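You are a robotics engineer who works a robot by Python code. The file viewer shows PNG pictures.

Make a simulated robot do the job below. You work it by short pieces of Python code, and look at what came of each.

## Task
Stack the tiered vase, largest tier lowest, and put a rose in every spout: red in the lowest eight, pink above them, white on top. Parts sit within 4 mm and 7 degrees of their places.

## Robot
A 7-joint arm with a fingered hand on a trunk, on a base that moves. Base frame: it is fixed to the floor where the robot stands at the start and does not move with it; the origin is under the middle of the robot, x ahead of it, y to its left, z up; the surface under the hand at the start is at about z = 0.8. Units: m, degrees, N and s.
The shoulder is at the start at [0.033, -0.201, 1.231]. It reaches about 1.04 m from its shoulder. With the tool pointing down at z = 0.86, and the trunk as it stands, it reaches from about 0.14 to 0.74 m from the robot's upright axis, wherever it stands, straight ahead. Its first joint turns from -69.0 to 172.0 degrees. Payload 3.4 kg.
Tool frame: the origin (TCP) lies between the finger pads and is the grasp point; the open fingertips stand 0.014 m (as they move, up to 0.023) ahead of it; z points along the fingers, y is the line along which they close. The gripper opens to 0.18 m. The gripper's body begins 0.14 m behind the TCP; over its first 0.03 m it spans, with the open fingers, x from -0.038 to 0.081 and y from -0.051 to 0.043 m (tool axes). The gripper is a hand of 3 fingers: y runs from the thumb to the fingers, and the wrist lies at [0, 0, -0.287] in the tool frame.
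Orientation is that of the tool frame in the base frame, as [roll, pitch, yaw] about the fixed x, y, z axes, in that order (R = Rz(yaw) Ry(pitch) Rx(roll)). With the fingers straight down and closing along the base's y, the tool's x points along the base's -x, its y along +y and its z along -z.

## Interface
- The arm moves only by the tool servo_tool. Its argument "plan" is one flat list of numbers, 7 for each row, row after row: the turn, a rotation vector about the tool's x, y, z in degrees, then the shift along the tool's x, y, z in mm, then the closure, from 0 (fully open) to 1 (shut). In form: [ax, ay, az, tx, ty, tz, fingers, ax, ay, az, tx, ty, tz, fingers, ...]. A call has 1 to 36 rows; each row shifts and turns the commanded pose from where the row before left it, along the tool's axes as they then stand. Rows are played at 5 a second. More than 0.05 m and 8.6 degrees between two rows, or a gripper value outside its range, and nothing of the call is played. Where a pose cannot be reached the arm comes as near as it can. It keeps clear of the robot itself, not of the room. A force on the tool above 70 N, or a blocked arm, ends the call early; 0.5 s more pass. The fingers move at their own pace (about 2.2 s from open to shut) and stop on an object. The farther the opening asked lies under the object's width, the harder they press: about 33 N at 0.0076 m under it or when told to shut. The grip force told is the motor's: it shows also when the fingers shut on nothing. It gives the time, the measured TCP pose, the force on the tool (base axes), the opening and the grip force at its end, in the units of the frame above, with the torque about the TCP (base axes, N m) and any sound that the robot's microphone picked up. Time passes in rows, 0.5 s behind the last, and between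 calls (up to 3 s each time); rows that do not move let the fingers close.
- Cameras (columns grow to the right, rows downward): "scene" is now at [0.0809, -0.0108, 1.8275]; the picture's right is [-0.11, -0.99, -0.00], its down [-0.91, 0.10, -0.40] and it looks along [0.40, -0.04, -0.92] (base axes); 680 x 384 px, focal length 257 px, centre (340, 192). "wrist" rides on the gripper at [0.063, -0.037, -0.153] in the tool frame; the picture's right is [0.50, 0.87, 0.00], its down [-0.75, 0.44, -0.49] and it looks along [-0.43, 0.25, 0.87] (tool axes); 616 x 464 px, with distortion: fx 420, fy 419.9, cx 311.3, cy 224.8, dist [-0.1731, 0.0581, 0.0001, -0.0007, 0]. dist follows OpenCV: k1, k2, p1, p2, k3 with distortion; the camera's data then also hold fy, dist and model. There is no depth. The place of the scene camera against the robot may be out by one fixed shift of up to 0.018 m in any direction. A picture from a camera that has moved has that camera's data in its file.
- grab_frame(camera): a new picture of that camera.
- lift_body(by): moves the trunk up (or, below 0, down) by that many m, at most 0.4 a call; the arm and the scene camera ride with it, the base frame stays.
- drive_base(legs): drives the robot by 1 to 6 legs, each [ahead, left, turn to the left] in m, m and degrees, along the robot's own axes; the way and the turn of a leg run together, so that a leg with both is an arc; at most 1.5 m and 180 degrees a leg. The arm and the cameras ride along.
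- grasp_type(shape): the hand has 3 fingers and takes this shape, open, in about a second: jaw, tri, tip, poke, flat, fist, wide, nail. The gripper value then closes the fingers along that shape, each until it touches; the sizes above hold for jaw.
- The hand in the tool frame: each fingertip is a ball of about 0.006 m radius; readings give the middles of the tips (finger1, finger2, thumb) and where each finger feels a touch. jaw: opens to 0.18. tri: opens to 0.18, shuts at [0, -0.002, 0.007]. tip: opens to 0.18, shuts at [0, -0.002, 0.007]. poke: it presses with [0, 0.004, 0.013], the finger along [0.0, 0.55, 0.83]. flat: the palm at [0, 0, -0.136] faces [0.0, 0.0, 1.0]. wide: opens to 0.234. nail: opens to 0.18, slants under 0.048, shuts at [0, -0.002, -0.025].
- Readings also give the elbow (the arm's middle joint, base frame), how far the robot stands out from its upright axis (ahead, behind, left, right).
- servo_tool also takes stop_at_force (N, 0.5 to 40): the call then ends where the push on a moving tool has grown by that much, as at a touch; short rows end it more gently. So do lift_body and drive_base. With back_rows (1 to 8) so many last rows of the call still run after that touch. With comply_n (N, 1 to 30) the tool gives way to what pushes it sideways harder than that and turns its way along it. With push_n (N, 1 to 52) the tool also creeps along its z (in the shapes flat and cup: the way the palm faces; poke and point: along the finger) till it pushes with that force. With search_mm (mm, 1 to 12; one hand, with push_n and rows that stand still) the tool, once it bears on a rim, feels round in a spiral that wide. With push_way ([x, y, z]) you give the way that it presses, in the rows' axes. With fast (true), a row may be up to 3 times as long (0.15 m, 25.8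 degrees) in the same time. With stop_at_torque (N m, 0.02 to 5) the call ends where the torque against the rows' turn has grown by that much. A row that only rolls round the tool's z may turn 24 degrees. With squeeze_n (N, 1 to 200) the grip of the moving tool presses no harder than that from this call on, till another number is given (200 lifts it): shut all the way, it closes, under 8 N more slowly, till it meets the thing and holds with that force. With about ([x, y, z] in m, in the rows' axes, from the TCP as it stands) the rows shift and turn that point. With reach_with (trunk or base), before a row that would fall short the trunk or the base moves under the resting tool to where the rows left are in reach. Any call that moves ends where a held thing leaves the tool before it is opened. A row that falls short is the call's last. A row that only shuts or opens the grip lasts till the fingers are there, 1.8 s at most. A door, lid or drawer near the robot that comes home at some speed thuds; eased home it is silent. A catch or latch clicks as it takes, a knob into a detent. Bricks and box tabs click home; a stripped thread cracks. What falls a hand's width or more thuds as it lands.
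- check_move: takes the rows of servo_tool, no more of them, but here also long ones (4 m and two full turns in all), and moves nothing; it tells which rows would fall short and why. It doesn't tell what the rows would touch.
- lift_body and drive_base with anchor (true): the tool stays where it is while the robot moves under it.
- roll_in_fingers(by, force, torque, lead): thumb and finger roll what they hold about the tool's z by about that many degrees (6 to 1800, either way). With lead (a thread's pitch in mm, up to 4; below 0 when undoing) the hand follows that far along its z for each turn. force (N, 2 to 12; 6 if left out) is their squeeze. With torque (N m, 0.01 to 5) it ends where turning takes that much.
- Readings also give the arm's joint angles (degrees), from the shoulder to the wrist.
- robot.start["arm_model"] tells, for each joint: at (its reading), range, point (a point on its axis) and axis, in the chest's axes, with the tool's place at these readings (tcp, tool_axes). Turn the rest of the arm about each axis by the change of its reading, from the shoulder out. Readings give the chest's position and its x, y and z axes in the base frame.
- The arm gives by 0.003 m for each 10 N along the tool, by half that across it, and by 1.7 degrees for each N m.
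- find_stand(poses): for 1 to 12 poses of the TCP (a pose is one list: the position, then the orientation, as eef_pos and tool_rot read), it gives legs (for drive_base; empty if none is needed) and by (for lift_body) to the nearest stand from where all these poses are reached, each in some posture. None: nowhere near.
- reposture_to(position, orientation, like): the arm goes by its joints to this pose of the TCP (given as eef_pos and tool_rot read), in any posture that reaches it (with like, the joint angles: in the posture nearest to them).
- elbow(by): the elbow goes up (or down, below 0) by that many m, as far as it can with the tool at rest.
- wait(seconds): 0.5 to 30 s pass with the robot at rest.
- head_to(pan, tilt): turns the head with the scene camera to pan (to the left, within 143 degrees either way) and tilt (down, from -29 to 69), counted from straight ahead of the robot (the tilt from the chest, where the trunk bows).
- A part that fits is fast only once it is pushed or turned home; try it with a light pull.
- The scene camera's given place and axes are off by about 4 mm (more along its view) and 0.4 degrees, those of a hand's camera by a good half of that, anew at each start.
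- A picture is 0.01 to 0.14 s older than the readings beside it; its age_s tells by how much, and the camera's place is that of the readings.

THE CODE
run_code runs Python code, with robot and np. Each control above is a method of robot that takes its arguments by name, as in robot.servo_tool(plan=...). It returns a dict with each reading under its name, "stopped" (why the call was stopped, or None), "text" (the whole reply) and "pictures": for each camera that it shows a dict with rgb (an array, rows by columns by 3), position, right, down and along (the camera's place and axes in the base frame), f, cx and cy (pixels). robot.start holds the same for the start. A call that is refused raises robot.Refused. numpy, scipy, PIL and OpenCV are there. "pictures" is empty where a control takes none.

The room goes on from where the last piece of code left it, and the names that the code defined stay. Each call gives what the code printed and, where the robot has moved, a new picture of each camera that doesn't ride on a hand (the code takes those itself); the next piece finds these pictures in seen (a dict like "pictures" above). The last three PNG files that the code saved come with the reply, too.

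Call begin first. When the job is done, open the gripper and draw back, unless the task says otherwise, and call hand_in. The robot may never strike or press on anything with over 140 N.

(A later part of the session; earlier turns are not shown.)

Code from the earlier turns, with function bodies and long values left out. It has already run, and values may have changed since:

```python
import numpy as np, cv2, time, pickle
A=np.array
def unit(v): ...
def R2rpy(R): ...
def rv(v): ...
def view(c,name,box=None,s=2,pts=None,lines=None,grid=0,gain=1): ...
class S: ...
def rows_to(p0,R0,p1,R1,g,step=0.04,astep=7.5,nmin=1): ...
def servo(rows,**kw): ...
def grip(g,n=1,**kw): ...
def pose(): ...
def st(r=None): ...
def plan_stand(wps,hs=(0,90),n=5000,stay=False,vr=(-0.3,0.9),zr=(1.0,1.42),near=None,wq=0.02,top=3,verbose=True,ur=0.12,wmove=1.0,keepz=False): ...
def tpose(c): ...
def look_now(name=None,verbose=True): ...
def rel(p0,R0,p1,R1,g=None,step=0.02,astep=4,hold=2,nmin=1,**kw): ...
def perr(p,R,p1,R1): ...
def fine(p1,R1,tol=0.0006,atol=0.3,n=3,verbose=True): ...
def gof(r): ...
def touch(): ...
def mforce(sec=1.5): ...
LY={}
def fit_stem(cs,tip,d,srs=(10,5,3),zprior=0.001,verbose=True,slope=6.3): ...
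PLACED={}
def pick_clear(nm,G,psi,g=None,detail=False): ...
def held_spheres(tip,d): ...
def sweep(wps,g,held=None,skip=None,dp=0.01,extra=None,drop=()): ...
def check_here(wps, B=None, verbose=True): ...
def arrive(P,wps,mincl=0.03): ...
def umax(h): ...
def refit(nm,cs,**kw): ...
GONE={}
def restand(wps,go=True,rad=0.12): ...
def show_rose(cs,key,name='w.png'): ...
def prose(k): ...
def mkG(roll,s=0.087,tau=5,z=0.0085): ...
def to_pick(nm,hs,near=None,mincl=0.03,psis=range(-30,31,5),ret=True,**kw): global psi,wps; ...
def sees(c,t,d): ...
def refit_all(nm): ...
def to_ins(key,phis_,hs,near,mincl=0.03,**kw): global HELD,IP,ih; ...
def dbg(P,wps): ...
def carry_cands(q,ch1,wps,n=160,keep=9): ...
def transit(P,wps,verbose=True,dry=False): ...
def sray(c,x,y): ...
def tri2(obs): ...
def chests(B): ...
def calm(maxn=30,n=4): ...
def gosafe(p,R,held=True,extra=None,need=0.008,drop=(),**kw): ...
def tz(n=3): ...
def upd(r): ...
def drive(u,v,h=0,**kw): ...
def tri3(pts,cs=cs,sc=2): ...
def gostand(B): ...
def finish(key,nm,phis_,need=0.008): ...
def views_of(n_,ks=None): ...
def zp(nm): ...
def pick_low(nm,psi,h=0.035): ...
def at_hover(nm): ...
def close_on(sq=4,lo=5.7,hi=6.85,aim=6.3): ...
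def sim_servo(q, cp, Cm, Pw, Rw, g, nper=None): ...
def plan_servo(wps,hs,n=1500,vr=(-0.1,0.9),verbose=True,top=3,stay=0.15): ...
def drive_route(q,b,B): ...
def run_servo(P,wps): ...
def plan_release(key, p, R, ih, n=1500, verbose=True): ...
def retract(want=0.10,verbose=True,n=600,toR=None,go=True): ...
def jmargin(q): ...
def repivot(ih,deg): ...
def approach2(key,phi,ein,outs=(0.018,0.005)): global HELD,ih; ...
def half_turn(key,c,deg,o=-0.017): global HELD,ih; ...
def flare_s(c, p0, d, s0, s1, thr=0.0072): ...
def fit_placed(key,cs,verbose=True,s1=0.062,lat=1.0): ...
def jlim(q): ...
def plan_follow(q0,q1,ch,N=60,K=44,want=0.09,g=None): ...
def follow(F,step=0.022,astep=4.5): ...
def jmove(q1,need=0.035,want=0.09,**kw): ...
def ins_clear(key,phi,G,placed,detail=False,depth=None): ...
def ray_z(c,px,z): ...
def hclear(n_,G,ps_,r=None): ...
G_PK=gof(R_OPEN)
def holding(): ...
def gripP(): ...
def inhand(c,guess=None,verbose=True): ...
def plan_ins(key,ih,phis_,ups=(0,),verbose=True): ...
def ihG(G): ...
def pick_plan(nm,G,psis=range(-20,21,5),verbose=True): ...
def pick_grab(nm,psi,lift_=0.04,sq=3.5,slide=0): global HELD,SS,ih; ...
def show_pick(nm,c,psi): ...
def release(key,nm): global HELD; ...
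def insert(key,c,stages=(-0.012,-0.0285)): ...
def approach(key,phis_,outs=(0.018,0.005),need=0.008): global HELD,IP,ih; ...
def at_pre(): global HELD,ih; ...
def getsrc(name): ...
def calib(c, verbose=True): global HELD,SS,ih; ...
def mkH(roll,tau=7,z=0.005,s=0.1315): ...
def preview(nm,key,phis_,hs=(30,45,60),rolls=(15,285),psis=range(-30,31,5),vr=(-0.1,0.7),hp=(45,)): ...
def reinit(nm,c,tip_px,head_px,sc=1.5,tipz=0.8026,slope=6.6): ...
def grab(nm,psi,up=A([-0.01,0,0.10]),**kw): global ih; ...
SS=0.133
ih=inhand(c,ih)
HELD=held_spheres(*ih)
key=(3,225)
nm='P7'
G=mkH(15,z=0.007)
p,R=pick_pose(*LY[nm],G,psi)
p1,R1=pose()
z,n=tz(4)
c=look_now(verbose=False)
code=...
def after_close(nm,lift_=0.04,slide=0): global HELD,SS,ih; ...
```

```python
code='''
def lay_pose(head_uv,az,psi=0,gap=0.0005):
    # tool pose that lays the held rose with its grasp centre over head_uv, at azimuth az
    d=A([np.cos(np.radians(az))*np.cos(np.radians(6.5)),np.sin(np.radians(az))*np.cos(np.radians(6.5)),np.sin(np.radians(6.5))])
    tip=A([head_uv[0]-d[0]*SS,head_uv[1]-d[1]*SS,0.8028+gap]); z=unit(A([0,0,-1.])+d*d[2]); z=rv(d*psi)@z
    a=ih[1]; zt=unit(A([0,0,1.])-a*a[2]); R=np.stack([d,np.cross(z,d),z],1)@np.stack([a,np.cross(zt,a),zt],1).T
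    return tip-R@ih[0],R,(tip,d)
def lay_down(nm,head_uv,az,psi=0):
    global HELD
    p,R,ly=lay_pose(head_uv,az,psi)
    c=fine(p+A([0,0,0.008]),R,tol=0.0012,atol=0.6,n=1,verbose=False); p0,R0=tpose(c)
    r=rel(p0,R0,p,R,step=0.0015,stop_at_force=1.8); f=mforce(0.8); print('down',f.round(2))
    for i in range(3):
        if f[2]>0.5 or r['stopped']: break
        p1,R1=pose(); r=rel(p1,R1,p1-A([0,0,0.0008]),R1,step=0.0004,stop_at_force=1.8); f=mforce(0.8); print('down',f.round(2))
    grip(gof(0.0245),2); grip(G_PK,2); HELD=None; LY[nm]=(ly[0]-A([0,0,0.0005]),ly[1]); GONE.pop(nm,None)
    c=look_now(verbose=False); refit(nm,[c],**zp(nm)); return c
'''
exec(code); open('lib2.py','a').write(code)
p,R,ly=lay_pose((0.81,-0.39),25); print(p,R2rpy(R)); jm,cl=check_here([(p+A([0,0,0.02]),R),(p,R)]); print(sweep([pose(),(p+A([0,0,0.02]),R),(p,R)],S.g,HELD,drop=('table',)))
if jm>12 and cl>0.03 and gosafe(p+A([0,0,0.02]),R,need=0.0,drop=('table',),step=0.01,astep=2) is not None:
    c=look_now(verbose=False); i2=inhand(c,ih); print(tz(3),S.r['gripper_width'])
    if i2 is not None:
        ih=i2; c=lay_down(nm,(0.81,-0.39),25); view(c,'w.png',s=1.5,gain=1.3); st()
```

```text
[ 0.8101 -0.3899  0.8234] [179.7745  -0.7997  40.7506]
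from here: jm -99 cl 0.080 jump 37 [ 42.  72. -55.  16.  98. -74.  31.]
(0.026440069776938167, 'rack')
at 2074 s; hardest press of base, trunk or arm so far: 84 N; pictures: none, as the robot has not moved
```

```python
HU,AZ=(0.775,-0.375),50
p,R,ly=lay_pose(HU,AZ); print(p,R2rpy(R),ly[0]); jm,cl=check_here([(p+A([0,0,0.02]),R),(p,R)]); print(sweep([pose(),(p+A([0,0,0.02]),R),(p,R)],S.g,HELD,drop=('table',)))
if jm>12 and cl>0.03 and gosafe(p+A([0,0,0.02]),R,need=0.004,drop=('table',),step=0.01,astep=2) is not None:
    c=look_now(verbose=False); i2=inhand(c,ih); print(tz(3),S.r['gripper_width'])
    if i2 is not None:
        ih=i2; c=lay_down(nm,HU,AZ); view(c,'w.png',s=1.5,gain=1.3); st()
```

```text
[ 0.7751 -0.3749  0.8234] [179.7745  -0.7997  65.7506] [ 0.6901 -0.4762  0.8033]
from here: jm 41 cl 0.105 jump 10 [  63.   88. -106.   46.  123.  -59.   17.]
(0.027532768801165758, 'rack')
inhand n 41 tip True [-126.9  -38.1   18.2] yaw 1.6 dtau -1.3 dx [ 0.  -0.1  0. ] tip px [143.4 325.5]
(np.float64(7.711111111111111), np.float64(3.0)) 0.0287
down [-0.12 -0.2   0.31]
down [0.01 0.51 1.88]
stem n [44] tips [True] tip [ 689.2 -474.7  802.8] az 47.4 slope 6.5 res 0.07 dia 4.8
P7 shift 2.4 mm, 2.6 deg
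t 2087.3 p [ 0.7738 -0.3755  0.8215] rpy [179.8  -0.7  66.6] F [-0.4  0.3 -1. ] w 0.045 gf 0.1 J [61.9, 88.6, -104.4, 46.9, 122.6, -58.8, 17.0] elb [ 0.463 -0.248  1.284] base [ 0.016  0.131 44.3  ]
at 2087 s; hardest press of base, trunk or arm so far: 84 N; pictures: scene, w.png
```

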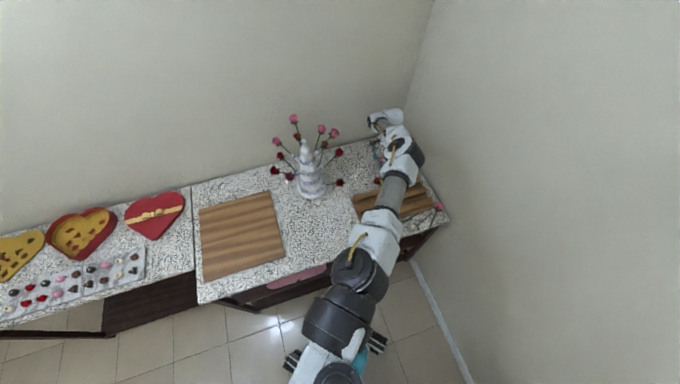

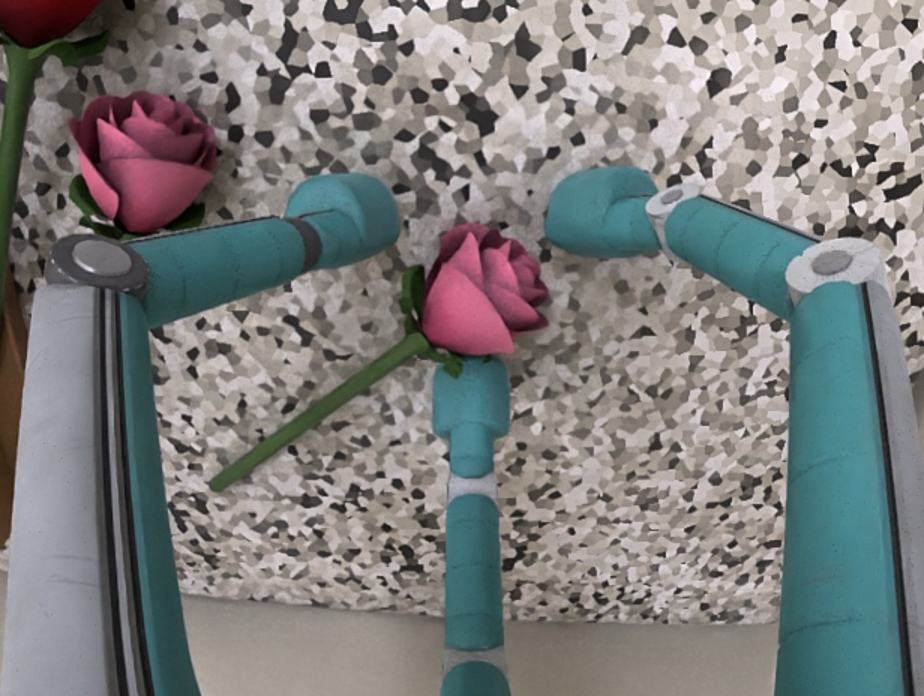

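```python
p,R=pose(); rel(p,R,p-R[:,2]*0.035,R,step=0.005,stop_at_force=2.5); calm(n=3)
G=mkH(15); psi=0; c=look_now(verbose=False); refit(nm,[c],**zp(nm)); c=pick_low(nm,psi)
if c is not None: grab(nm,psi)
```

```text
stem n [44] tips [True] tip [ 689.3 -474.7  802.8] az 47.4 slope 6.5 res 0.10 dia 4.8
P7 shift 0.1 mm, 0.1 deg
loc n 114 d [-0.8  1.1  0.3] [-0.08 -0.07  0.11] res px 0.09
stem n [44] tips [True] tip [ 689.2 -474.7  802.8] az 47.4 slope 6.5 res 0.06 dia 4.8
P7 shift 0.1 mm, 0.1 deg
at head [ 1.  -0.1 -1.2] [-0.18  0.19  0.1 ]
at head [-0.8  1.   0.4] [-0.31 -0.18 -0.36]
 grasp z 6.80 contacts 3.0 w 0.0311 gf 3.3 {'touch': [[0.0145, 0.0102, 0.0082], [-0.0162, 0.0092, 0.0061], [-0.0006, -0.0168, 0.006]]} [[18.4, 11.4, 7.7], [-20.6, 10.8, 7.3], [0.3, -20.9, 6.5]]
stem n [44] tips [True] tip [ 683.4 -476.5  802.8] az 46.5 slope 6.5 res 0.10 dia 4.9
s 0.1371 centre [-0.1  0.2  4.6]
inhand n 41 tip True [-131.4  -35.5   21.7] yaw -0.0 dtau 0.1 dx [ 0.  -0.5  0.2] tip px [147.1 327.9]
w 0.0302 {'touch': [[0.015, 0.0098, 0.0073], [-0.0154, 0.0087, 0.0061], [0.0001, -0.0169, 0.0065]]}
picked True
inhand n 41 tip True [-131.3  -36.1   21.2] yaw 0.4 dtau -0.1 dx [ 0.  -0.1  0. ] tip px [146. 328.]
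t 2106.4 p [ 0.7675 -0.3808  0.9634] rpy [180.    0.7  62. ] F [-0.1 -1.   0.8] w 0.0296 gf 3.5 J [68.1, 102.7, -84.6, 64.1, 100.9, -77.3, 33.1] elb [ 0.406 -0.304  1.328] base [ 0.016  0.13  44.3  ] 
inhand n 41 tip True [-126.8  -36.2   17.1] yaw 1.0 dtau -1.6 dx [ 0.  -0.1  0. ] tip px [146. 328.]
calib s 0.1371 -> 0.1324
at 2106 s; hardest press of base, trunk or arm so far: 84 N; pictures: scene, w.png
```

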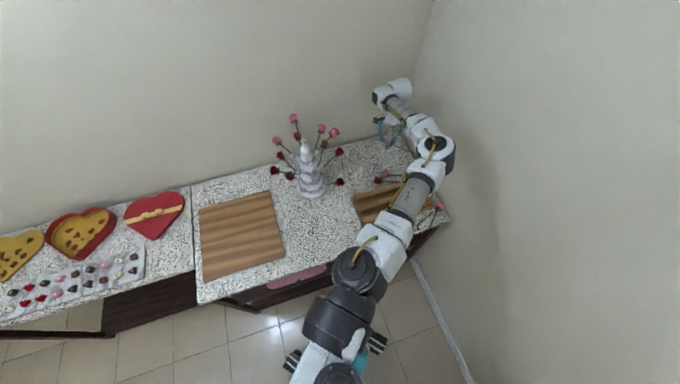

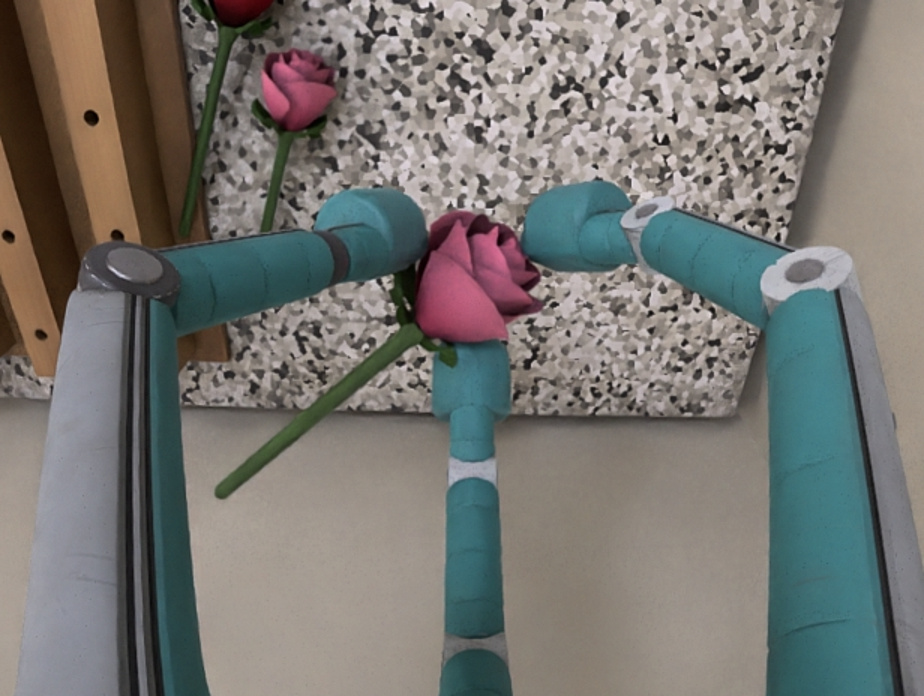

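```python
c=to_ins(key,(-95,),(45,),near=A([-21,104,-119,74,-15,-74,-9]),vr=(0.3,0.75),wq=0.03)
if c is not None: calib(c)
```

```text
phi -95 clear 44.9 [-0.67 -0.67  0.33] [-0.89  0.45  0.  ]
retract [-0.15  0.06  0.17] [ 0.  0. -0.] sweep 0.089 end 0.100 drive 0.100 [ 69. 131. -66. 106. 104. -93.  52.]
B [-0.101  0.689 45.     1.309] q [ -34.  100. -115.   67.  -10.  -65.   -2.] [-28. 109. -98.  97. -10. -83. -28.] jm 32 cl 0.142
transit via [-0.1   0.69 44.3 ] [-0.06  0.02  0.04 -0.  ] [ -36.  105. -119.   81.  -12.  -76.    3.] clearance 0.106  drive 0.096
 follow: cl 0.094 jm 18 dev 4 jump 4 [ -31.  106. -122.   81.  -14.  -75.    1.]
from here: jm 26 cl 0.142 jump 8 [ -25.  109. -100.   97.  -11.  -83.  -30.]
t 2147.8 p [ 0.564  -0.1825  1.1506] rpy [ -93.3  -66.2 -122.8] F [-0.1 -0.1 -0.9] w 0.0306 gf 4.1 J [-29.9, 102.1, -116.1, 67.6, -12.7, -65.2, -3.8] elb [0.329 0.294 1.366] base [-0.108  0.688 44.1  ] 
 look_t few [0, 12, 4, 0, 0]
inhand n 41 tip True [-126.8  -37.9   10. ] yaw 1.8 dtau -4.6 dx [-0.   0.2 -0.1] tip px [139.2 335.8]
0.0306 3.1 {'touch': [[0.0139, 0.0099, 0.0074], [-0.016, 0.0088, 0.006], [-0.0003, -0.0161, 0.0061]]}
inhand n 41 tip True [-126.8  -37.9   10. ] yaw 1.8 dtau -4.6 dx [-0.   0.2 -0.1] tip px [139.2 335.8]
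calib s 0.1324 -> 0.1324
at 2149 s; hardest press of base, trunk or arm so far: 84 N; pictures: scene, w.png
```

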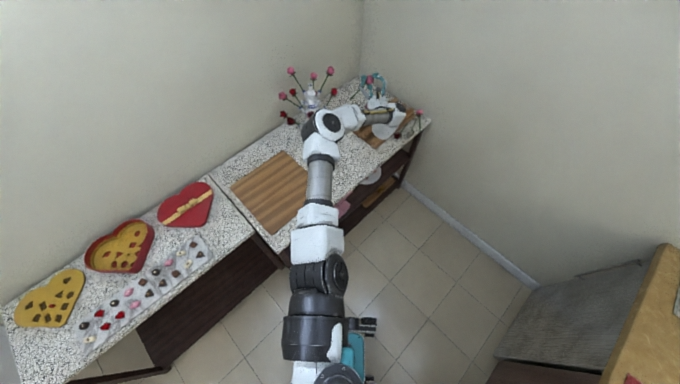

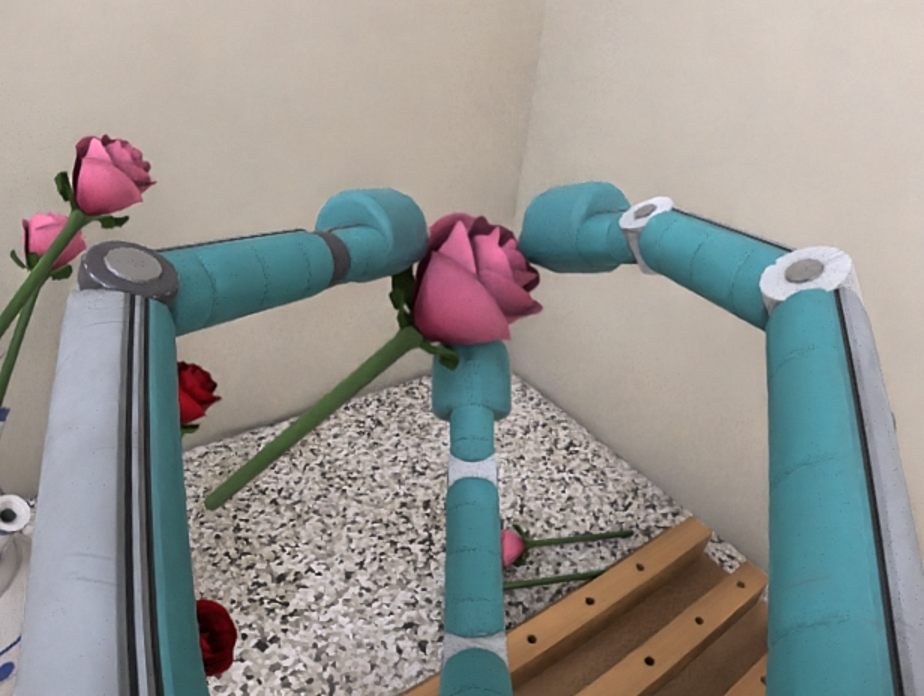

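```python
c=approach(key,(-95,),outs=(0.018,0.005)); print(touch()); st()
if c is not None: view(c,'w1.png',s=1.5,gain=1.3)
```

```text
[(-95, 44, 'vase')]
phi -95 clear 43.7 vase in (array([-0.6667, -0.6667,  0.3333]), 0.027512474477291108, 'vase', 0.10342061531444303) out (array([-0.8944,  0.4472,  0.    ]), 0.01861564362563067, 'own', 0.1128094492961107)
from here: jm 31 cl 0.141 jump 6 [-24. 109. -96.  97.  -8. -84. -36.]
 look_t few [0, 0, 7, 10, 0]
inhand n 32 tip True [-126.9  -37.4   10.5] yaw 1.7 dtau -4.4 dx [-0.   0.5 -0.2] tip px [140.1 335.6]
 look_t [0, 23, 10, 10, 0] gran 184 d [0.2 0.1 0.7] [-0.   -0.02  0.  ] yaw [0.1, 1.2, 1.8, 1.8, 0.2] res 0.2
inhand n 36 tip True [-126.9  -37.3   10.4] yaw 1.6 dtau -4.4 dx [ 0.   0.2 -0.1] tip px [140.3 335.7]
out 18.9 [1.6 0.7 1.3] ang 0.2 w 0.0306 3.5
 look_t [8, 22, 5, 13, 0] gran 190 d [0.3 0.2 0.7] [ 0.01 -0.01  0.01] yaw [0.7, 1.3, 1.8, 1.6, 0.2] res 0.21
inhand n 32 tip True [-126.9  -37.3   10.9] yaw 1.6 dtau -4.2 dx [-0.   0.3 -0.1] tip px [140.7 335.2]
out 4.2 [ 0.7 -1.  -0.2] ang 0.4 w 0.0306 3.5
{'touch': [[0.0143, 0.0099, 0.0071], [-0.0157, 0.0088, 0.0062], [0.0004, -0.0157, 0.0067]]}
t 2156.1 p [ 0.6453 -0.1035  1.1016] rpy [ -86.3  -66.7 -131.2] F [ 0.4  0.1 -0.7] w 0.0306 gf 3.5 J [-24.1, 105.0, -97.4, 71.5, -8.6, -62.7, -30.3] elb [0.336 0.303 1.376] base [-0.108  0.688 44.1  ]
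at 2156 s; hardest press of base, trunk or arm so far: 84 N; pictures: scene, w.png, w1.png
```

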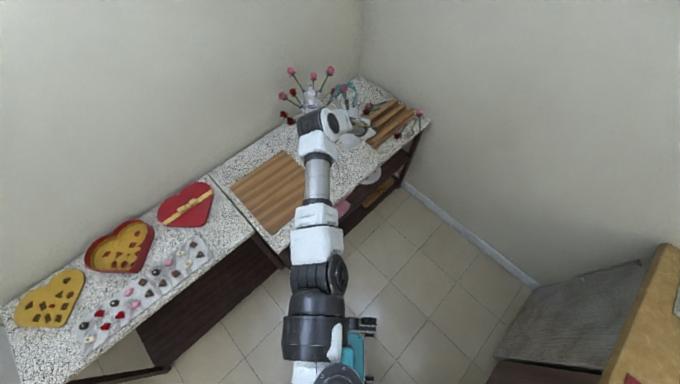

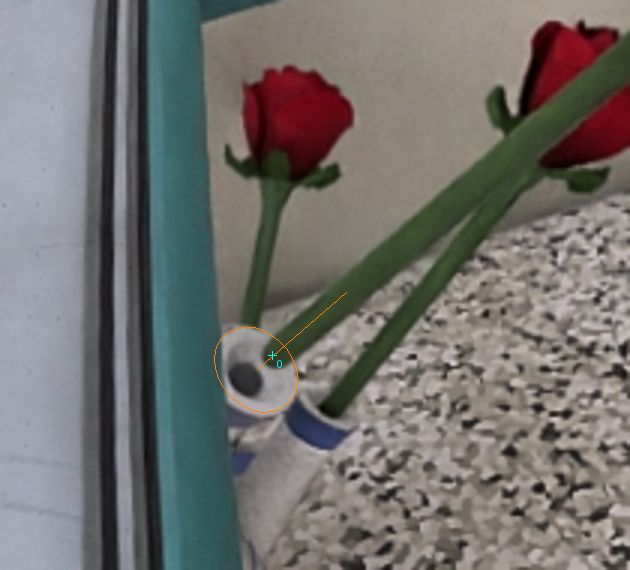

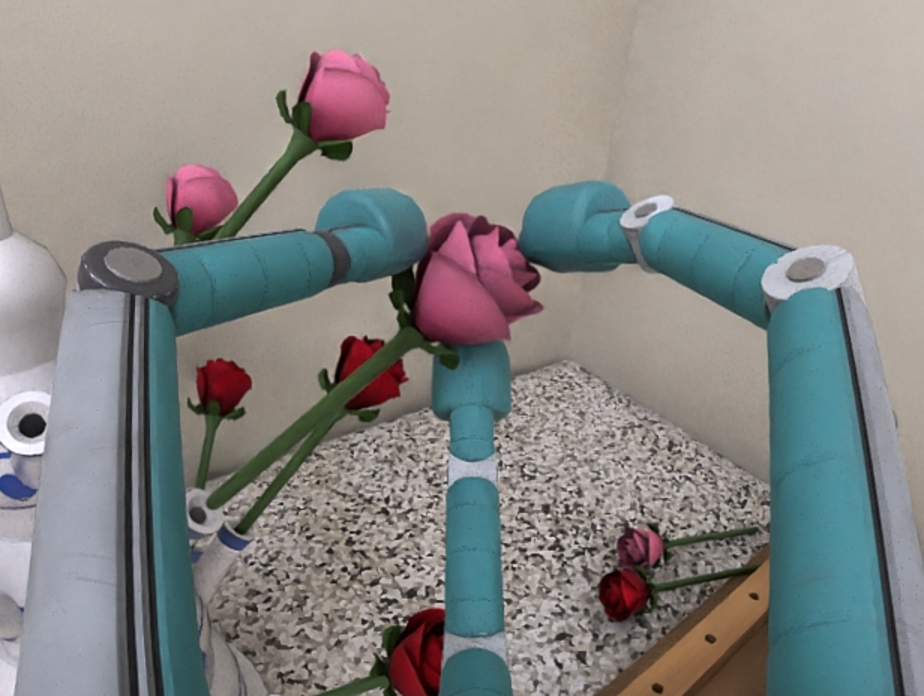

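```python
ok=insert(key,c); c=S.c; view(c,'w1.png',s=1.5,gain=1.3); print('seated',ok)
if ok: c=release(key,nm); st(); show_rose(S.c,key,'w2.png'); print(len(PLACED))
```

```text
out -12.6 [ 0.1 -0.3 -0.2] F ax -0.34 lat 0.23 0.0306
out -27.9 [-0.9  0.9 -0. ] F ax -0.20 lat 0.40 0.0306
out -28.5 [-0.9  0.2 -0.4] F ax 0.04 lat 0.30
out -30.0 [-0.1 -0.2 -0.2] F ax 0.06 lat 0.06
out -31.2 [ 0.6 -0.5  0. ] F ax -0.27 lat 0.23
out -31.9 [-0.6 -0.1 -0.4] F ax 0.29 lat 0.65
seated True
back (0.04466205003404618, 'vase')
(3, 225) n [21] off [-0.1  1.2] side -0.0 sag 4.5 flare [np.float64(60.0)]
leave (array([-0.8944,  0.4472,  0.    ]), 0.019117795814084865, (3, 225), 0.11442262586633076)
 look_t [32, 53, 35, 76, 25] gran 123 d [0.1 0.1 0.5] [ 0.04 -0.    0.01] yaw [-0.5, 0.9, 1.2, 1.5, 0.2] res 0.18
(3, 225) n [21, 11] off [-0.4  1.1] side -0.3 sag 4.4 flare [np.float64(60.5), None]
t 2176.8 p [ 0.5485 -0.0194  1.0736] rpy [ -87.   -66.8 -131.1] F [-0.4  1.   0.6] w 0.0474 gf 0.1 J [-23.1, 109.4, -97.1, 97.8, -7.9, -83.7, -35.0] elb [0.337 0.315 1.403] base [-0.108  0.688 44.1  ] 
12
at 2177 s; hardest press of base, trunk or arm so far: 84 N; pictures: scene, w1.png, w2.png
```

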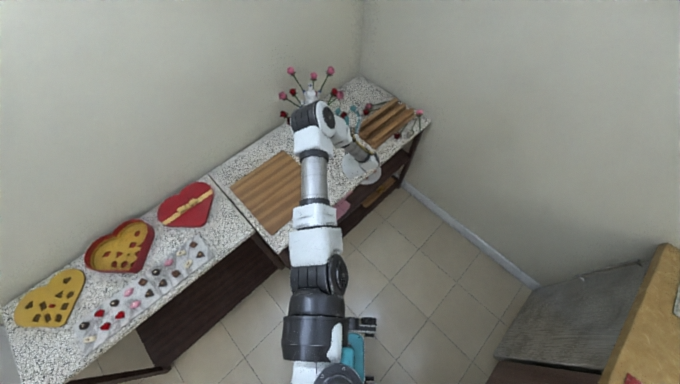

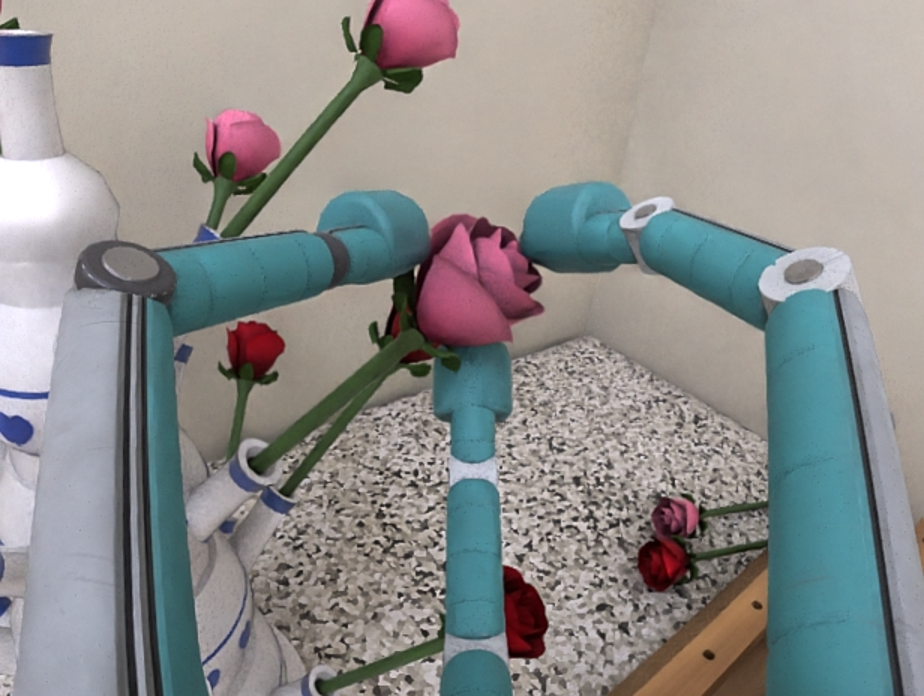

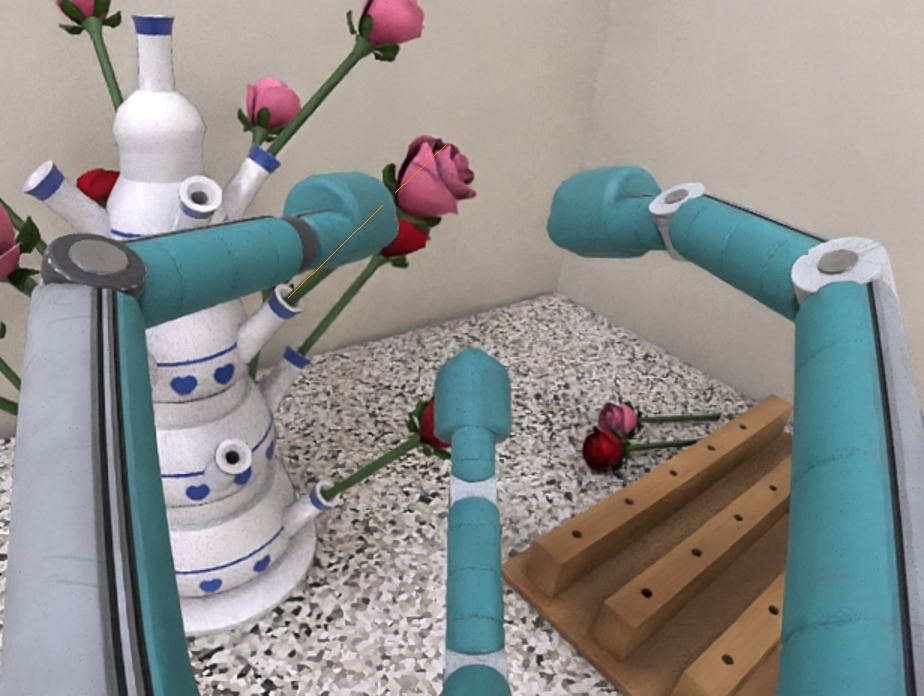

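```python
key=(4,90); nm='P4'
for roll in (15,285):
    G=mkH(roll)
    for ps_ in (0,5,10,15,20): print(roll,ps_,{k:round(v*1000,1) for k,v in pick_clear(nm,G,ps_,detail=True).items() if v<0.02})
    IP=plan_ins(key,ihG(G),range(-180,180,20))
for roll,phs in ((15,(40,60,80,100,120)),(285,(40,100,120,140))):
  for ph in phs:
    preview(None,key,(ph,),hs=(45,),rolls=(roll,),vr=(-0.1,0.8))
```

```text
15 0 {'table': 15.3, 'rack': 19.0, 'R7': 0.3, 'head': 5.2}
15 5 {'table': 13.9, 'R7': 0.6, 'head': 5.2}
15 10 {'table': 12.1, 'R7': 1.8, 'head': 5.2}
15 15 {'table': 10.4, 'R7': 3.4, 'head': 5.2}
15 20 {'table': 8.6, 'R7': 5.4, 'head': 5.2}
[(-180, 42, '(3, 135)'), (-160, 26, '(2, 90)'), (-140, -53, 'back'), (-120, -126, 'back'), (-100, -166, 'back'), (-80, -169, 'back'), (-60, -133, 'back'), (-40, -63, 'back'), (-20, 32, 'back'), (0, 45, 'vase'), (20, 35, 'vase'), (40, 32, 'vase'), (60, 33, '(3, 135)'), (80, 39, '(3, 135)'), (100, 35, '(3, 135)'), (120, 12, '(3, 135)'), (140, 6, '(3, 135)'), (160, 20, '(3, 135)')]
phi -180 clear 41.6 (3, 135) in (array([-0.6667,  0.3333,  0.6667]), 0.026328953474760056, 'vase', 0.07670472965014374) out (array([0., 1., 0.]), 0.01445449049906299, 'own', 0.08764765281549908)
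285 0 {'table': 15.3, 'R7': 1.6, 'head': 5.2}
285 5 {'table': 13.1, 'R7': 2.3, 'head': 5.2}
285 10 {'table': 10.7, 'R7': 3.1, 'head': 5.2}
285 15 {'table': 8.4, 'R7': 3.5, 'head': 5.2}
285 20 {'table': 6.1, 'R7': 3.3, 'head': 5.2}
[(-180, 41, '(2, 90)'), (-160, 23, '(3, 45)'), (-140, -53, 'back'), (-120, -126, 'back'), (-100, -166, 'back'), (-80, -169, 'back'), (-60, -133, 'back'), (-40, -63, 'back'), (-20, 32, 'back'), (0, 45, 'vase'), (20, 45, 'vase'), (40, 31, '(3, 135)'), (60, 10, '(3, 135)'), (80, 6, '(3, 135)'), (100, 24, '(3, 135)'), (120, 41, '(2, 90)'), (140, 26, '(2, 90)'), (160, 25, '(2, 90)')]
phi -180 clear 41.3 (2, 90) in (array([-0.6667,  0.3333,  0.6667]), 0.026328953474760056, 'vase', 0.07670472965014374) out (array([0., 1., 0.]), 0.014745153571156553, 'own', 0.08764765281549908)
[(40, 32, 'vase')]
phi 40 clear 31.7 vase in (array([-0.6667, -0.3333,  0.6667]), 0.022168459862470628, 'vase', 0.09024489400260957) out (array([-0.7071, -0.7071,  0.    ]), 0.023156698571509513, 'own', 0.08041656234148192)
B [-0.102  0.054 45.     1.31 ] q0 [ 115.   91.  -94.  105. -104.   59. -114.] q1 [ 108.  107.  -98.  111. -102.   46. -123.] jm 33 cl 0.072 jump 4 sc 47.2
B [-0.101  0.127 45.     1.31 ] q0 [  87.  102.  -68.  105.  -95.   54. -124.] q1 [  81.  116.  -83.  109.  -84.   33. -139.] jm 31 cl 0.114 jump 4 sc 46.9
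[(60, 33, '(3, 135)')]
phi 60 clear 32.8 (3, 135) in (array([-0.6667, -0.3333,  0.6667]), 0.022168459862470628, 'vase', 0.09024489400260972) out (array([-0.8165, -0.4082,  0.4082]), 0.023156803709157892, 'own', 0.09988285381886984)
B [-0.108  0.688 44.1    1.31 ] q0 [ -22.  124. -112.   59.  -74.  -87.  -66.] q1 [ -20.  113. -120.   53.  -67.  -92.  -69.] jm 23 cl 0.132 jump 5 sc 45.4
B [-0.108  0.688 44.1    1.31 ] q0 [ -22.  124. -112.   59.  -74.  -87.  -66.] q1 [ -20.  113. -120.   53.  -67.  -92.  -69.] jm 23 cl 0.132 jump 5 sc 45.4
[(80, 39, '(3, 135)')]
phi 80 clear 38.8 (3, 135) in (array([-0.6667, -0.3333,  0.6667]), 0.022168459862470628, 'vase', 0.09024489400260957) out (array([-1.,  0.,  0.]), 0.02229818512061903, 'own', 0.07023820798766175)
B [-0.108  0.688 44.1    1.31 ] q0 [ -40.  129. -105.   84.  -46.  -89.  -76.] q1 [-43. 120. -98.  89. -43. -96. -89.] jm 18 cl 0.130 jump 5 sc 40.8
B [-0.108  0.688 44.1    1.31 ] q0 [ -40.  129. -105.   84.  -46.  -89.  -76.] q1 [-43. 120. -98.  89. -43. -96. -89.] jm 18 cl 0.130 jump 5 sc 40.8
[(100, 35, '(3, 135)')]
phi 100 clear 35.1 (3, 135) in (array([-0.6667, -0.3333,  0.6667]), 0.022168459862470628, 'vase', 0.09024489400260972) out (array([-0.7071,  0.7071,  0.    ]), 0.020055956744886114, 'own', 0.09235073617506254)
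B [-0.083  0.007 45.     1.31 ] q0 [ 28.  18. -18. 109. -56. -85.  88.] q1 [ 24.  12. -25.  94. -67. -83. 105.] jm 30 cl 0.060 jump 5 sc 45.9
B [-0.103  0.748 45.     1.31 ] q0 [ -29.  126. -103.   89.  -32.  -82.  -89.] q1 [ -32.  120.  -89.  101.  -28.  -91. -108.] jm 21 cl 0.131 jump 6 sc 42.1
[(120, 12, '(3, 135)')]
phi 120 clear 12.1 (3, 135) in (array([-0.6667, -0.3333,  0.6667]), 0.022168459862470628, 'vase', 0.09024489400260972) out (array([-0.7071,  0.7071,  0.    ]), 0.017197013727251395, (3, 135), 0.09895822660067102)
B [-0.095  0.792 45.     1.31 ] q0 [   1.  122. -105.   90.  -23.  -78. -116.] q1 [  -0.  111.  -98.   98.  -19.  -94. -128.] jm 21 cl 0.132 jump 7 sc 41.4
B [-0.108  0.688 44.1    1.31 ] q0 [  27.  125. -100.  102.  -29.  -77. -147.] q1 [  26.  109. -101.  106.  -25.  -96. -153.] jm 19 cl 0.129 jump 6 sc 40.9
[(40, 31, '(3, 135)')]
phi 40 clear 30.6 (3, 135) in (array([-0.6667, -0.3333,  0.6667]), 0.022168459862470628, 'vase', 0.09024489400260972) out (array([-0.7071, -0.7071,  0.    ]), 0.022545636650500914, 'own', 0.0817527161421894)
B [-0.091  0.09  45.     1.31 ] q0 [ 104.   97.  -83.  107. -101.   58.  -28.] q1 [ 97. 112. -91. 112. -96.  42. -38.] jm 32 cl 0.087 jump 4 sc 48.1
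B [-0.097  0.008 45.     1.31 ] q0 [  49.   81.  -23.  105. -112.   67.  -21.] q1 [  31.  109.  -37.  112. -103.   28.  -13.] jm 32 cl 0.062 jump 7 sc 47.4
[(100, 24, '(3, 135)')]
phi 100 clear 24.2 (3, 135) in (array([-0.6667, -0.3333,  0.6667]), 0.022168459862470628, 'vase', 0.09024489400260957) out (array([-0.8944,  0.4472,  0.    ]), 0.01920954126747666, 'own', 0.08810892076616475)
B [-0.094  0.795 45.     1.31 ] q0 [  -2.  123. -114.   79.  -45.  -73.   -5.] q1 [  -3.  115. -112.   90.  -39.  -86.  -19.] jm 24 cl 0.130 jump 6 sc 43.8
B [-0.094  0.782 45.     1.31 ] q0 [ -22.  122. -109.   83.  -35.  -81.    1.] q1 [ -24.  115. -101.   93.  -31.  -92.  -13.] jm 23 cl 0.133 jump 6 sc 43.8
[(120, 41, '(2, 90)')]
phi 120 clear 40.7 (2, 90) in (array([-0.6667, -0.3333,  0.6667]), 0.022168459862470628, 'vase', 0.09024489400260972) out (array([-0.7071,  0.7071,  0.    ]), 0.016595310927265832, 'own', 0.11008409566518264)
B [-0.108  0.688 44.1    1.31 ] q0 [  41.  126. -104.  102.  -33.  -73.  -65.] q1 [  40.  110. -111.  106.  -29.  -94.  -67.] jm 21 cl 0.129 jump 6 sc 43.8
B [-0.108  0.688 44.1    1.31 ] q0 [  42.  126. -104.  102.  -33.  -73.  -65.] q1 [  41.  110. -111.  106.  -30.  -93.  -68.] jm 21 cl 0.129 jump 6 sc 43.8
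[(140, 26, '(2, 90)')]
phi 140 clear 26.2 (2, 90) in (array([-0.6667, -0.3333,  0.6667]), 0.022168459862470628, 'vase', 0.09024489400260957) out (array([-0.4472,  0.8944,  0.    ]), 0.01486843493326814, 'own', 0.12157011232303536)
B [-0.085  0.149 45.     1.31 ] q0 [  24.   20.   -7.   88.  -91.  -88. -151.] q1 [  33.   10.  -14.   55.  -98.  -96. -130.] jm 19 cl 0.063 jump 7 sc 34.9
B [-0.102  0.8   45.     1.31 ] q0 [-28. 118. -81.  91.  12. -86. -25.] q1 [ -33.  103.  -55.   89.    6. -102.  -44.] jm 13 cl 0.135 jump 7 sc 33.8
at 2177 s; hardest press of base, trunk or arm so far: 84 N; pictures: none, as the robot has not moved
```

```python
G=mkH(15)
retract()
c=to_pick(nm,(45,),near=A([54,100,-85,53,116,-79,0]),wq=0.03,vr=(-0.05,0.35),psis=(15,),ret=False); st()
if c is not None: print('flare',flare_s(c,*LY[nm],0.09,0.12)); fit_stem([c],*LY['R7'],**zp('R7'))
```

```text
retract [-0.04 -0.08 -0.02] [-0.  0.  0.] sweep 0.095 end 0.102 drive 0.102 [ -26.  100. -105.   85.   -7.  -81.  -24.]
P4 roll 15 psi 15 clear 3.4 R7 hover sweep (0.038175404013333004, 'R7')
B [ 0.017  0.105 45.     1.31 ] q [ 42.  97. -70.  59. 116. -83.   4.] [ 36.  93. -80.  59. 123. -69.   2.] jm 32 cl 0.110
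transit via [-0.18  0.55 44.1 ] [-0.11 -0.04  0.09 10.69] [ 42. 121. -76.  86. 120. -79.  -3.] clearance 0.132  drive 0.086
 follow: cl 0.130 jm 26 dev 1 jump 3 [ 42. 121. -76.  86. 121. -78.  -3.]
from here: jm 26 cl 0.095 jump 7 [ 33.  93. -77.  60. 123. -68.   3.]
t 2212.9 p [ 0.7163 -0.3555  0.9256] rpy [-165.5   -3.6   87.6] F [ 0.5 -0.5  0.1] w 0.0474 gf 0.1 J [37.9, 99.3, -67.7, 63.3, 116.8, -81.0, 6.3] elb [ 0.439 -0.308  1.343] base [ 0.02   0.099 44.3  ] 
loc n 144 d [-0.6  1.1 -0.6] [-0.09 -0.1  -0.01] res px 0.08
stem n [39] tips [True] tip [ 644.2 -472.8  802.9] az 71.2 slope 6.6 res 0.12 dia 4.5
P4 shift 0.1 mm, 0.1 deg
loc n 117 d [-0.5  0.1 -0.6] [-0.05 -0.13 -0.01] res px 0.1
stem n [44] tips [True] tip [ 644.3 -472.7  802.9] az 71.3 slope 6.6 res 0.10 dia 4.6
P4 shift 0.1 mm, 0.1 deg
{'table': 10.4, 'R7': 3.3, 'head': 5.2}
t 2217.7 p [ 0.6963 -0.353   0.8576] rpy [-165.5   -3.6   87.6] F [-0.4 -0.1 -0.2] w 0.0454 gf 0.0 J [34.2, 96.8, -73.9, 64.7, 121.1, -71.1, 5.3] elb [ 0.449 -0.304  1.329] base [ 0.02   0.099 44.3  ] 
flare 0.10550000000000001
stem not seen
at 2218 s; hardest press of base, trunk or arm so far: 84 N; pictures: scene, w.png
```

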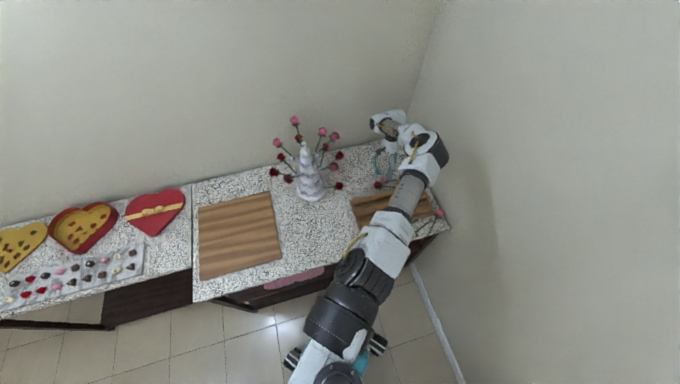

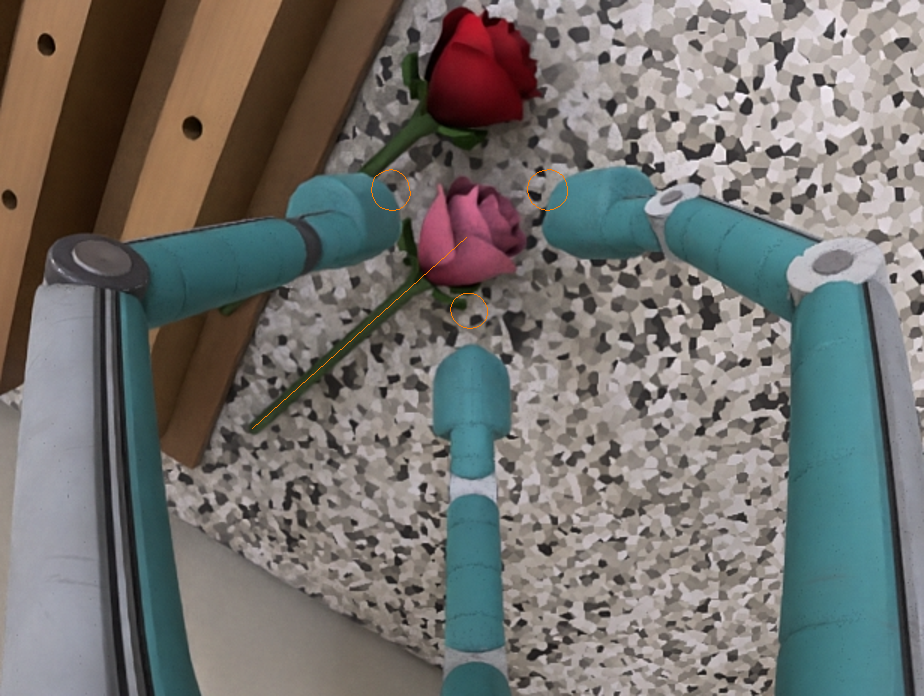

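```python
grip(gof(0.028),1); G['s']=0.132
grab(nm,psi,up=A([0.0,0.0,0.10]))
```

```text
at head [-0.1 -1.4  0.5] [ 0.13  0.02 -0.01]
 grasp z 7.19 contacts 3.0 w 0.0307 gf 3.7 {'touch': [[0.0151, 0.0104, 0.0076], [-0.0154, 0.0094, 0.0069], [-0.0002, -0.0166, 0.0069]]} [[20.0, 10.6, 6.9], [-18.6, 11.1, 7.2], [0.0, -20.3, 6.7]]
stem n [44] tips [True] tip [ 643.  -476.   802.9] az 71.2 slope 6.6 res 0.17 dia 4.7
s 0.1342 centre [ 0.1 -0.2  5.6]
inhand n 41 tip True [-128.2  -35.3   23.2] yaw 0.3 dtau 0.6 dx [-0.   0.2 -0.1] tip px [150.  322.9]
w 0.03 {'touch': [[0.0147, 0.0104, 0.008], [-0.0153, 0.0082, 0.0074], [0.0013, -0.0155, 0.0072]]}
picked True
inhand n 41 tip True [-128.3  -35.4   22.8] yaw 0.4 dtau 0.4 dx [-0.   0.1 -0.1] tip px [149.6 323.3]
t 2228.5 p [ 0.6848 -0.3496  0.9634] rpy [-165.6   -3.7   87.6] F [-0.2 -0.4  0. ] w 0.03 gf 3.6 J [34.9, 108.2, -67.2, 75.2, 120.9, -78.2, 9.4] elb [ 0.411 -0.325  1.393] base [ 0.02   0.099 44.3  ] 
inhand n 41 tip True [-125.8  -35.5   20.4] yaw 0.7 dtau -0.5 dx [-0.   0.2 -0.1] tip px [149.4 323.4]
calib s 0.1342 -> 0.1316
at 2229 s; hardest press of base, trunk or arm so far: 84 N; pictures: scene, w.png
```

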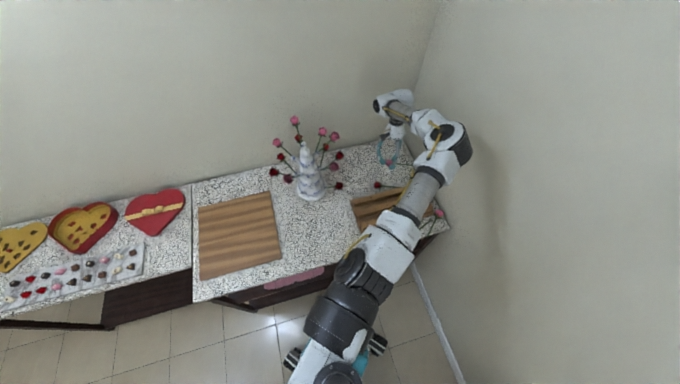

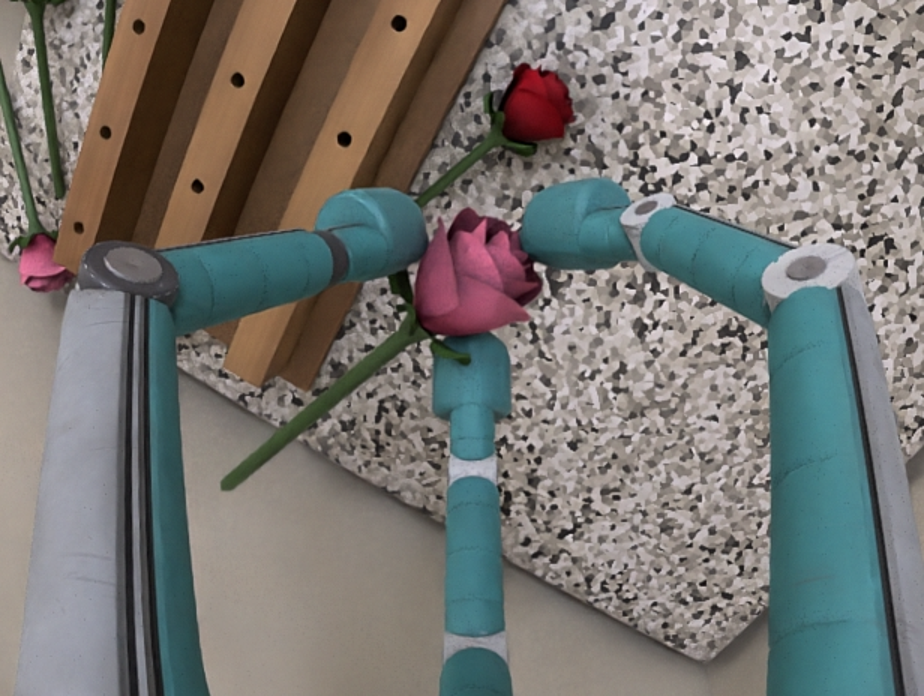

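```python
print(tz(8),S.r['gripper_width']); c=look_now(verbose=False); inhand(c,ih); print(tz(8),S.r['gripper_width']); c=look_now(verbose=False); inhand(c,ih); print((A(S.r['fingertips'])*1000).round(1))
IP=plan_ins(key,ih,(40,50,60,70,80,90,100))
for ph in (50,60,70):
    IP=plan_ins(key,ih,(ph,),verbose=False); P=plan_stand(IP['wps'],hs=(45,),keepz=True,near=A([-22,124,-112,59,-74,-87,-66]),top=2,wq=0.02,vr=(0.3,0.8))
```

```text
(np.float64(7.3625), np.float64(3.0)) 0.0292
inhand n 41 tip True [-125.   -37.    22.9] yaw 1.6 dtau 0.6 dx [-0.   0.5 -0.2] tip px [148.7 318.6]
(np.float64(7.366666666666667), np.float64(3.0)) 0.03
inhand n 41 tip True [-125.8  -35.3   20.3] yaw 0.7 dtau -0.5 dx [-0.   0.3 -0.1] tip px [149.6 323.7]
[[ 19.8  10.9   6.9]
 [-19.2  11.1   8.5]
 [  0.  -20.3   6.7]]
[(40, 32, 'vase'), (50, 34, '(3, 135)'), (60, 32, '(3, 135)'), (70, 33, '(3, 135)'), (80, 37, '(3, 135)'), (90, 43, '(3, 135)'), (100, 35, '(3, 135)')]
phi 40 clear 31.7 vase in (array([-0.6667, -0.3333,  0.6667]), 0.022168459862470628, 'vase', 0.09024489400260957) out (array([-0.7071, -0.7071,  0.    ]), 0.023755287273007884, 'own', 0.08097749661685583)
B [-0.099  0.632 45.     1.309] q0 [ -19.  128. -107.   59.  -87.  -89.  -65.] q1 [ -12.  109. -122.   42.  -78.  -92.  -66.] jm 19 cl 0.128 jump 7 sc 39.3
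B [-0.1    0.619 45.     1.309] q0 [ -31.  127. -109.   62.  -75.  -95.  -65.] q1 [ -29.  109. -117.   47.  -67.  -97.  -67.] jm 18 cl 0.129 jump 6 sc 38.2
B [-0.092  0.661 45.     1.309] q0 [ -22.  127. -111.   67.  -74.  -89.  -71.] q1 [ -19.  112. -123.   53.  -65.  -93.  -70.] jm 20 cl 0.128 jump 6 sc 39.6
B [-0.081  0.663 45.     1.309] q0 [ -22.  127. -113.   68.  -74.  -90.  -72.] q1 [ -18.  112. -124.   54.  -65.  -94.  -71.] jm 20 cl 0.128 jump 6 sc 39.4
B [-0.097  0.728 45.     1.309] q0 [ -16.  122. -117.   63.  -66.  -85.  -72.] q1 [ -17.  118. -119.   69.  -62.  -91.  -80.] jm 24 cl 0.132 jump 5 sc 43.6
B [-0.077  0.734 45.     1.309] q0 [  -8.  124. -119.   65.  -72.  -84.  -75.] q1 [  -8.  119. -123.   70.  -68.  -89.  -83.] jm 23 cl 0.130 jump 4 sc 42.3
at 2236 s; hardest press of base, trunk or arm so far: 84 N; pictures: scene
```

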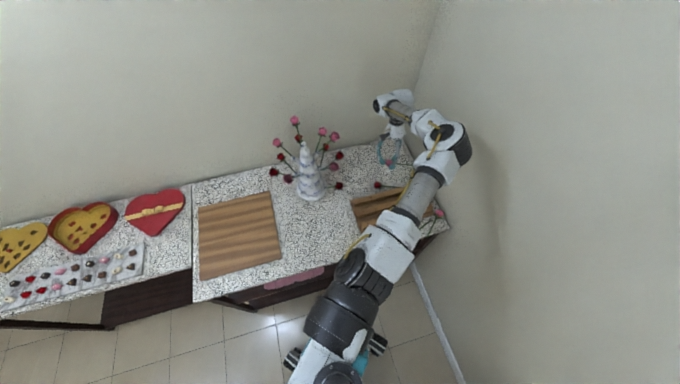

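```python
c=to_ins(key,(70,),(45,),near=A([-16,122,-117,63,-66,-85,-72]),vr=(0.5,0.8),wq=0.03)
if c is not None: calib(c)
```

```text
phi 70 clear 33.0 [-0.67 -0.33  0.67] [-0.89  0.    0.45]
retract [-0.14  0.09  0.03] [-0. -0.  0.] sweep 0.092 end 0.118 drive 0.105 [ 35. 129. -72. 117. 122. -62.  26.]
B [-0.093  0.744 45.     1.309] q [  -5.  122. -119.   59.  -74.  -81.  -72.] [  -5.  118. -123.   65.  -70.  -86.  -80.] jm 24 cl 0.131
transit via [-0.18  0.55 44.3 ] [-0.02 -0.01  0.08  4.4 ] [   1.  124. -128.   49.  -77.  -88.  -62.] clearance 0.121  drive 0.087
 follow: cl 0.120 jm 5 dev 48 jump 6 [ -36.  111. -142.   55.  -29. -108.  -50.]
NOT MOVED (jmove)
t 2250.3 p [0.3412 0.1861 0.9888] rpy [-165.7   -3.7   87.3] F [-0.6 -0.  -0.8] w 0.0305 gf 3.8 J [36.0, 128.2, -72.1, 116.1, 121.3, -63.0, 26.6] elb [0.116 0.111 1.491] base [-0.182  0.549 44.4  ]
at 2250 s; hardest press of base, trunk or arm so far: 84 N; pictures: scene
```

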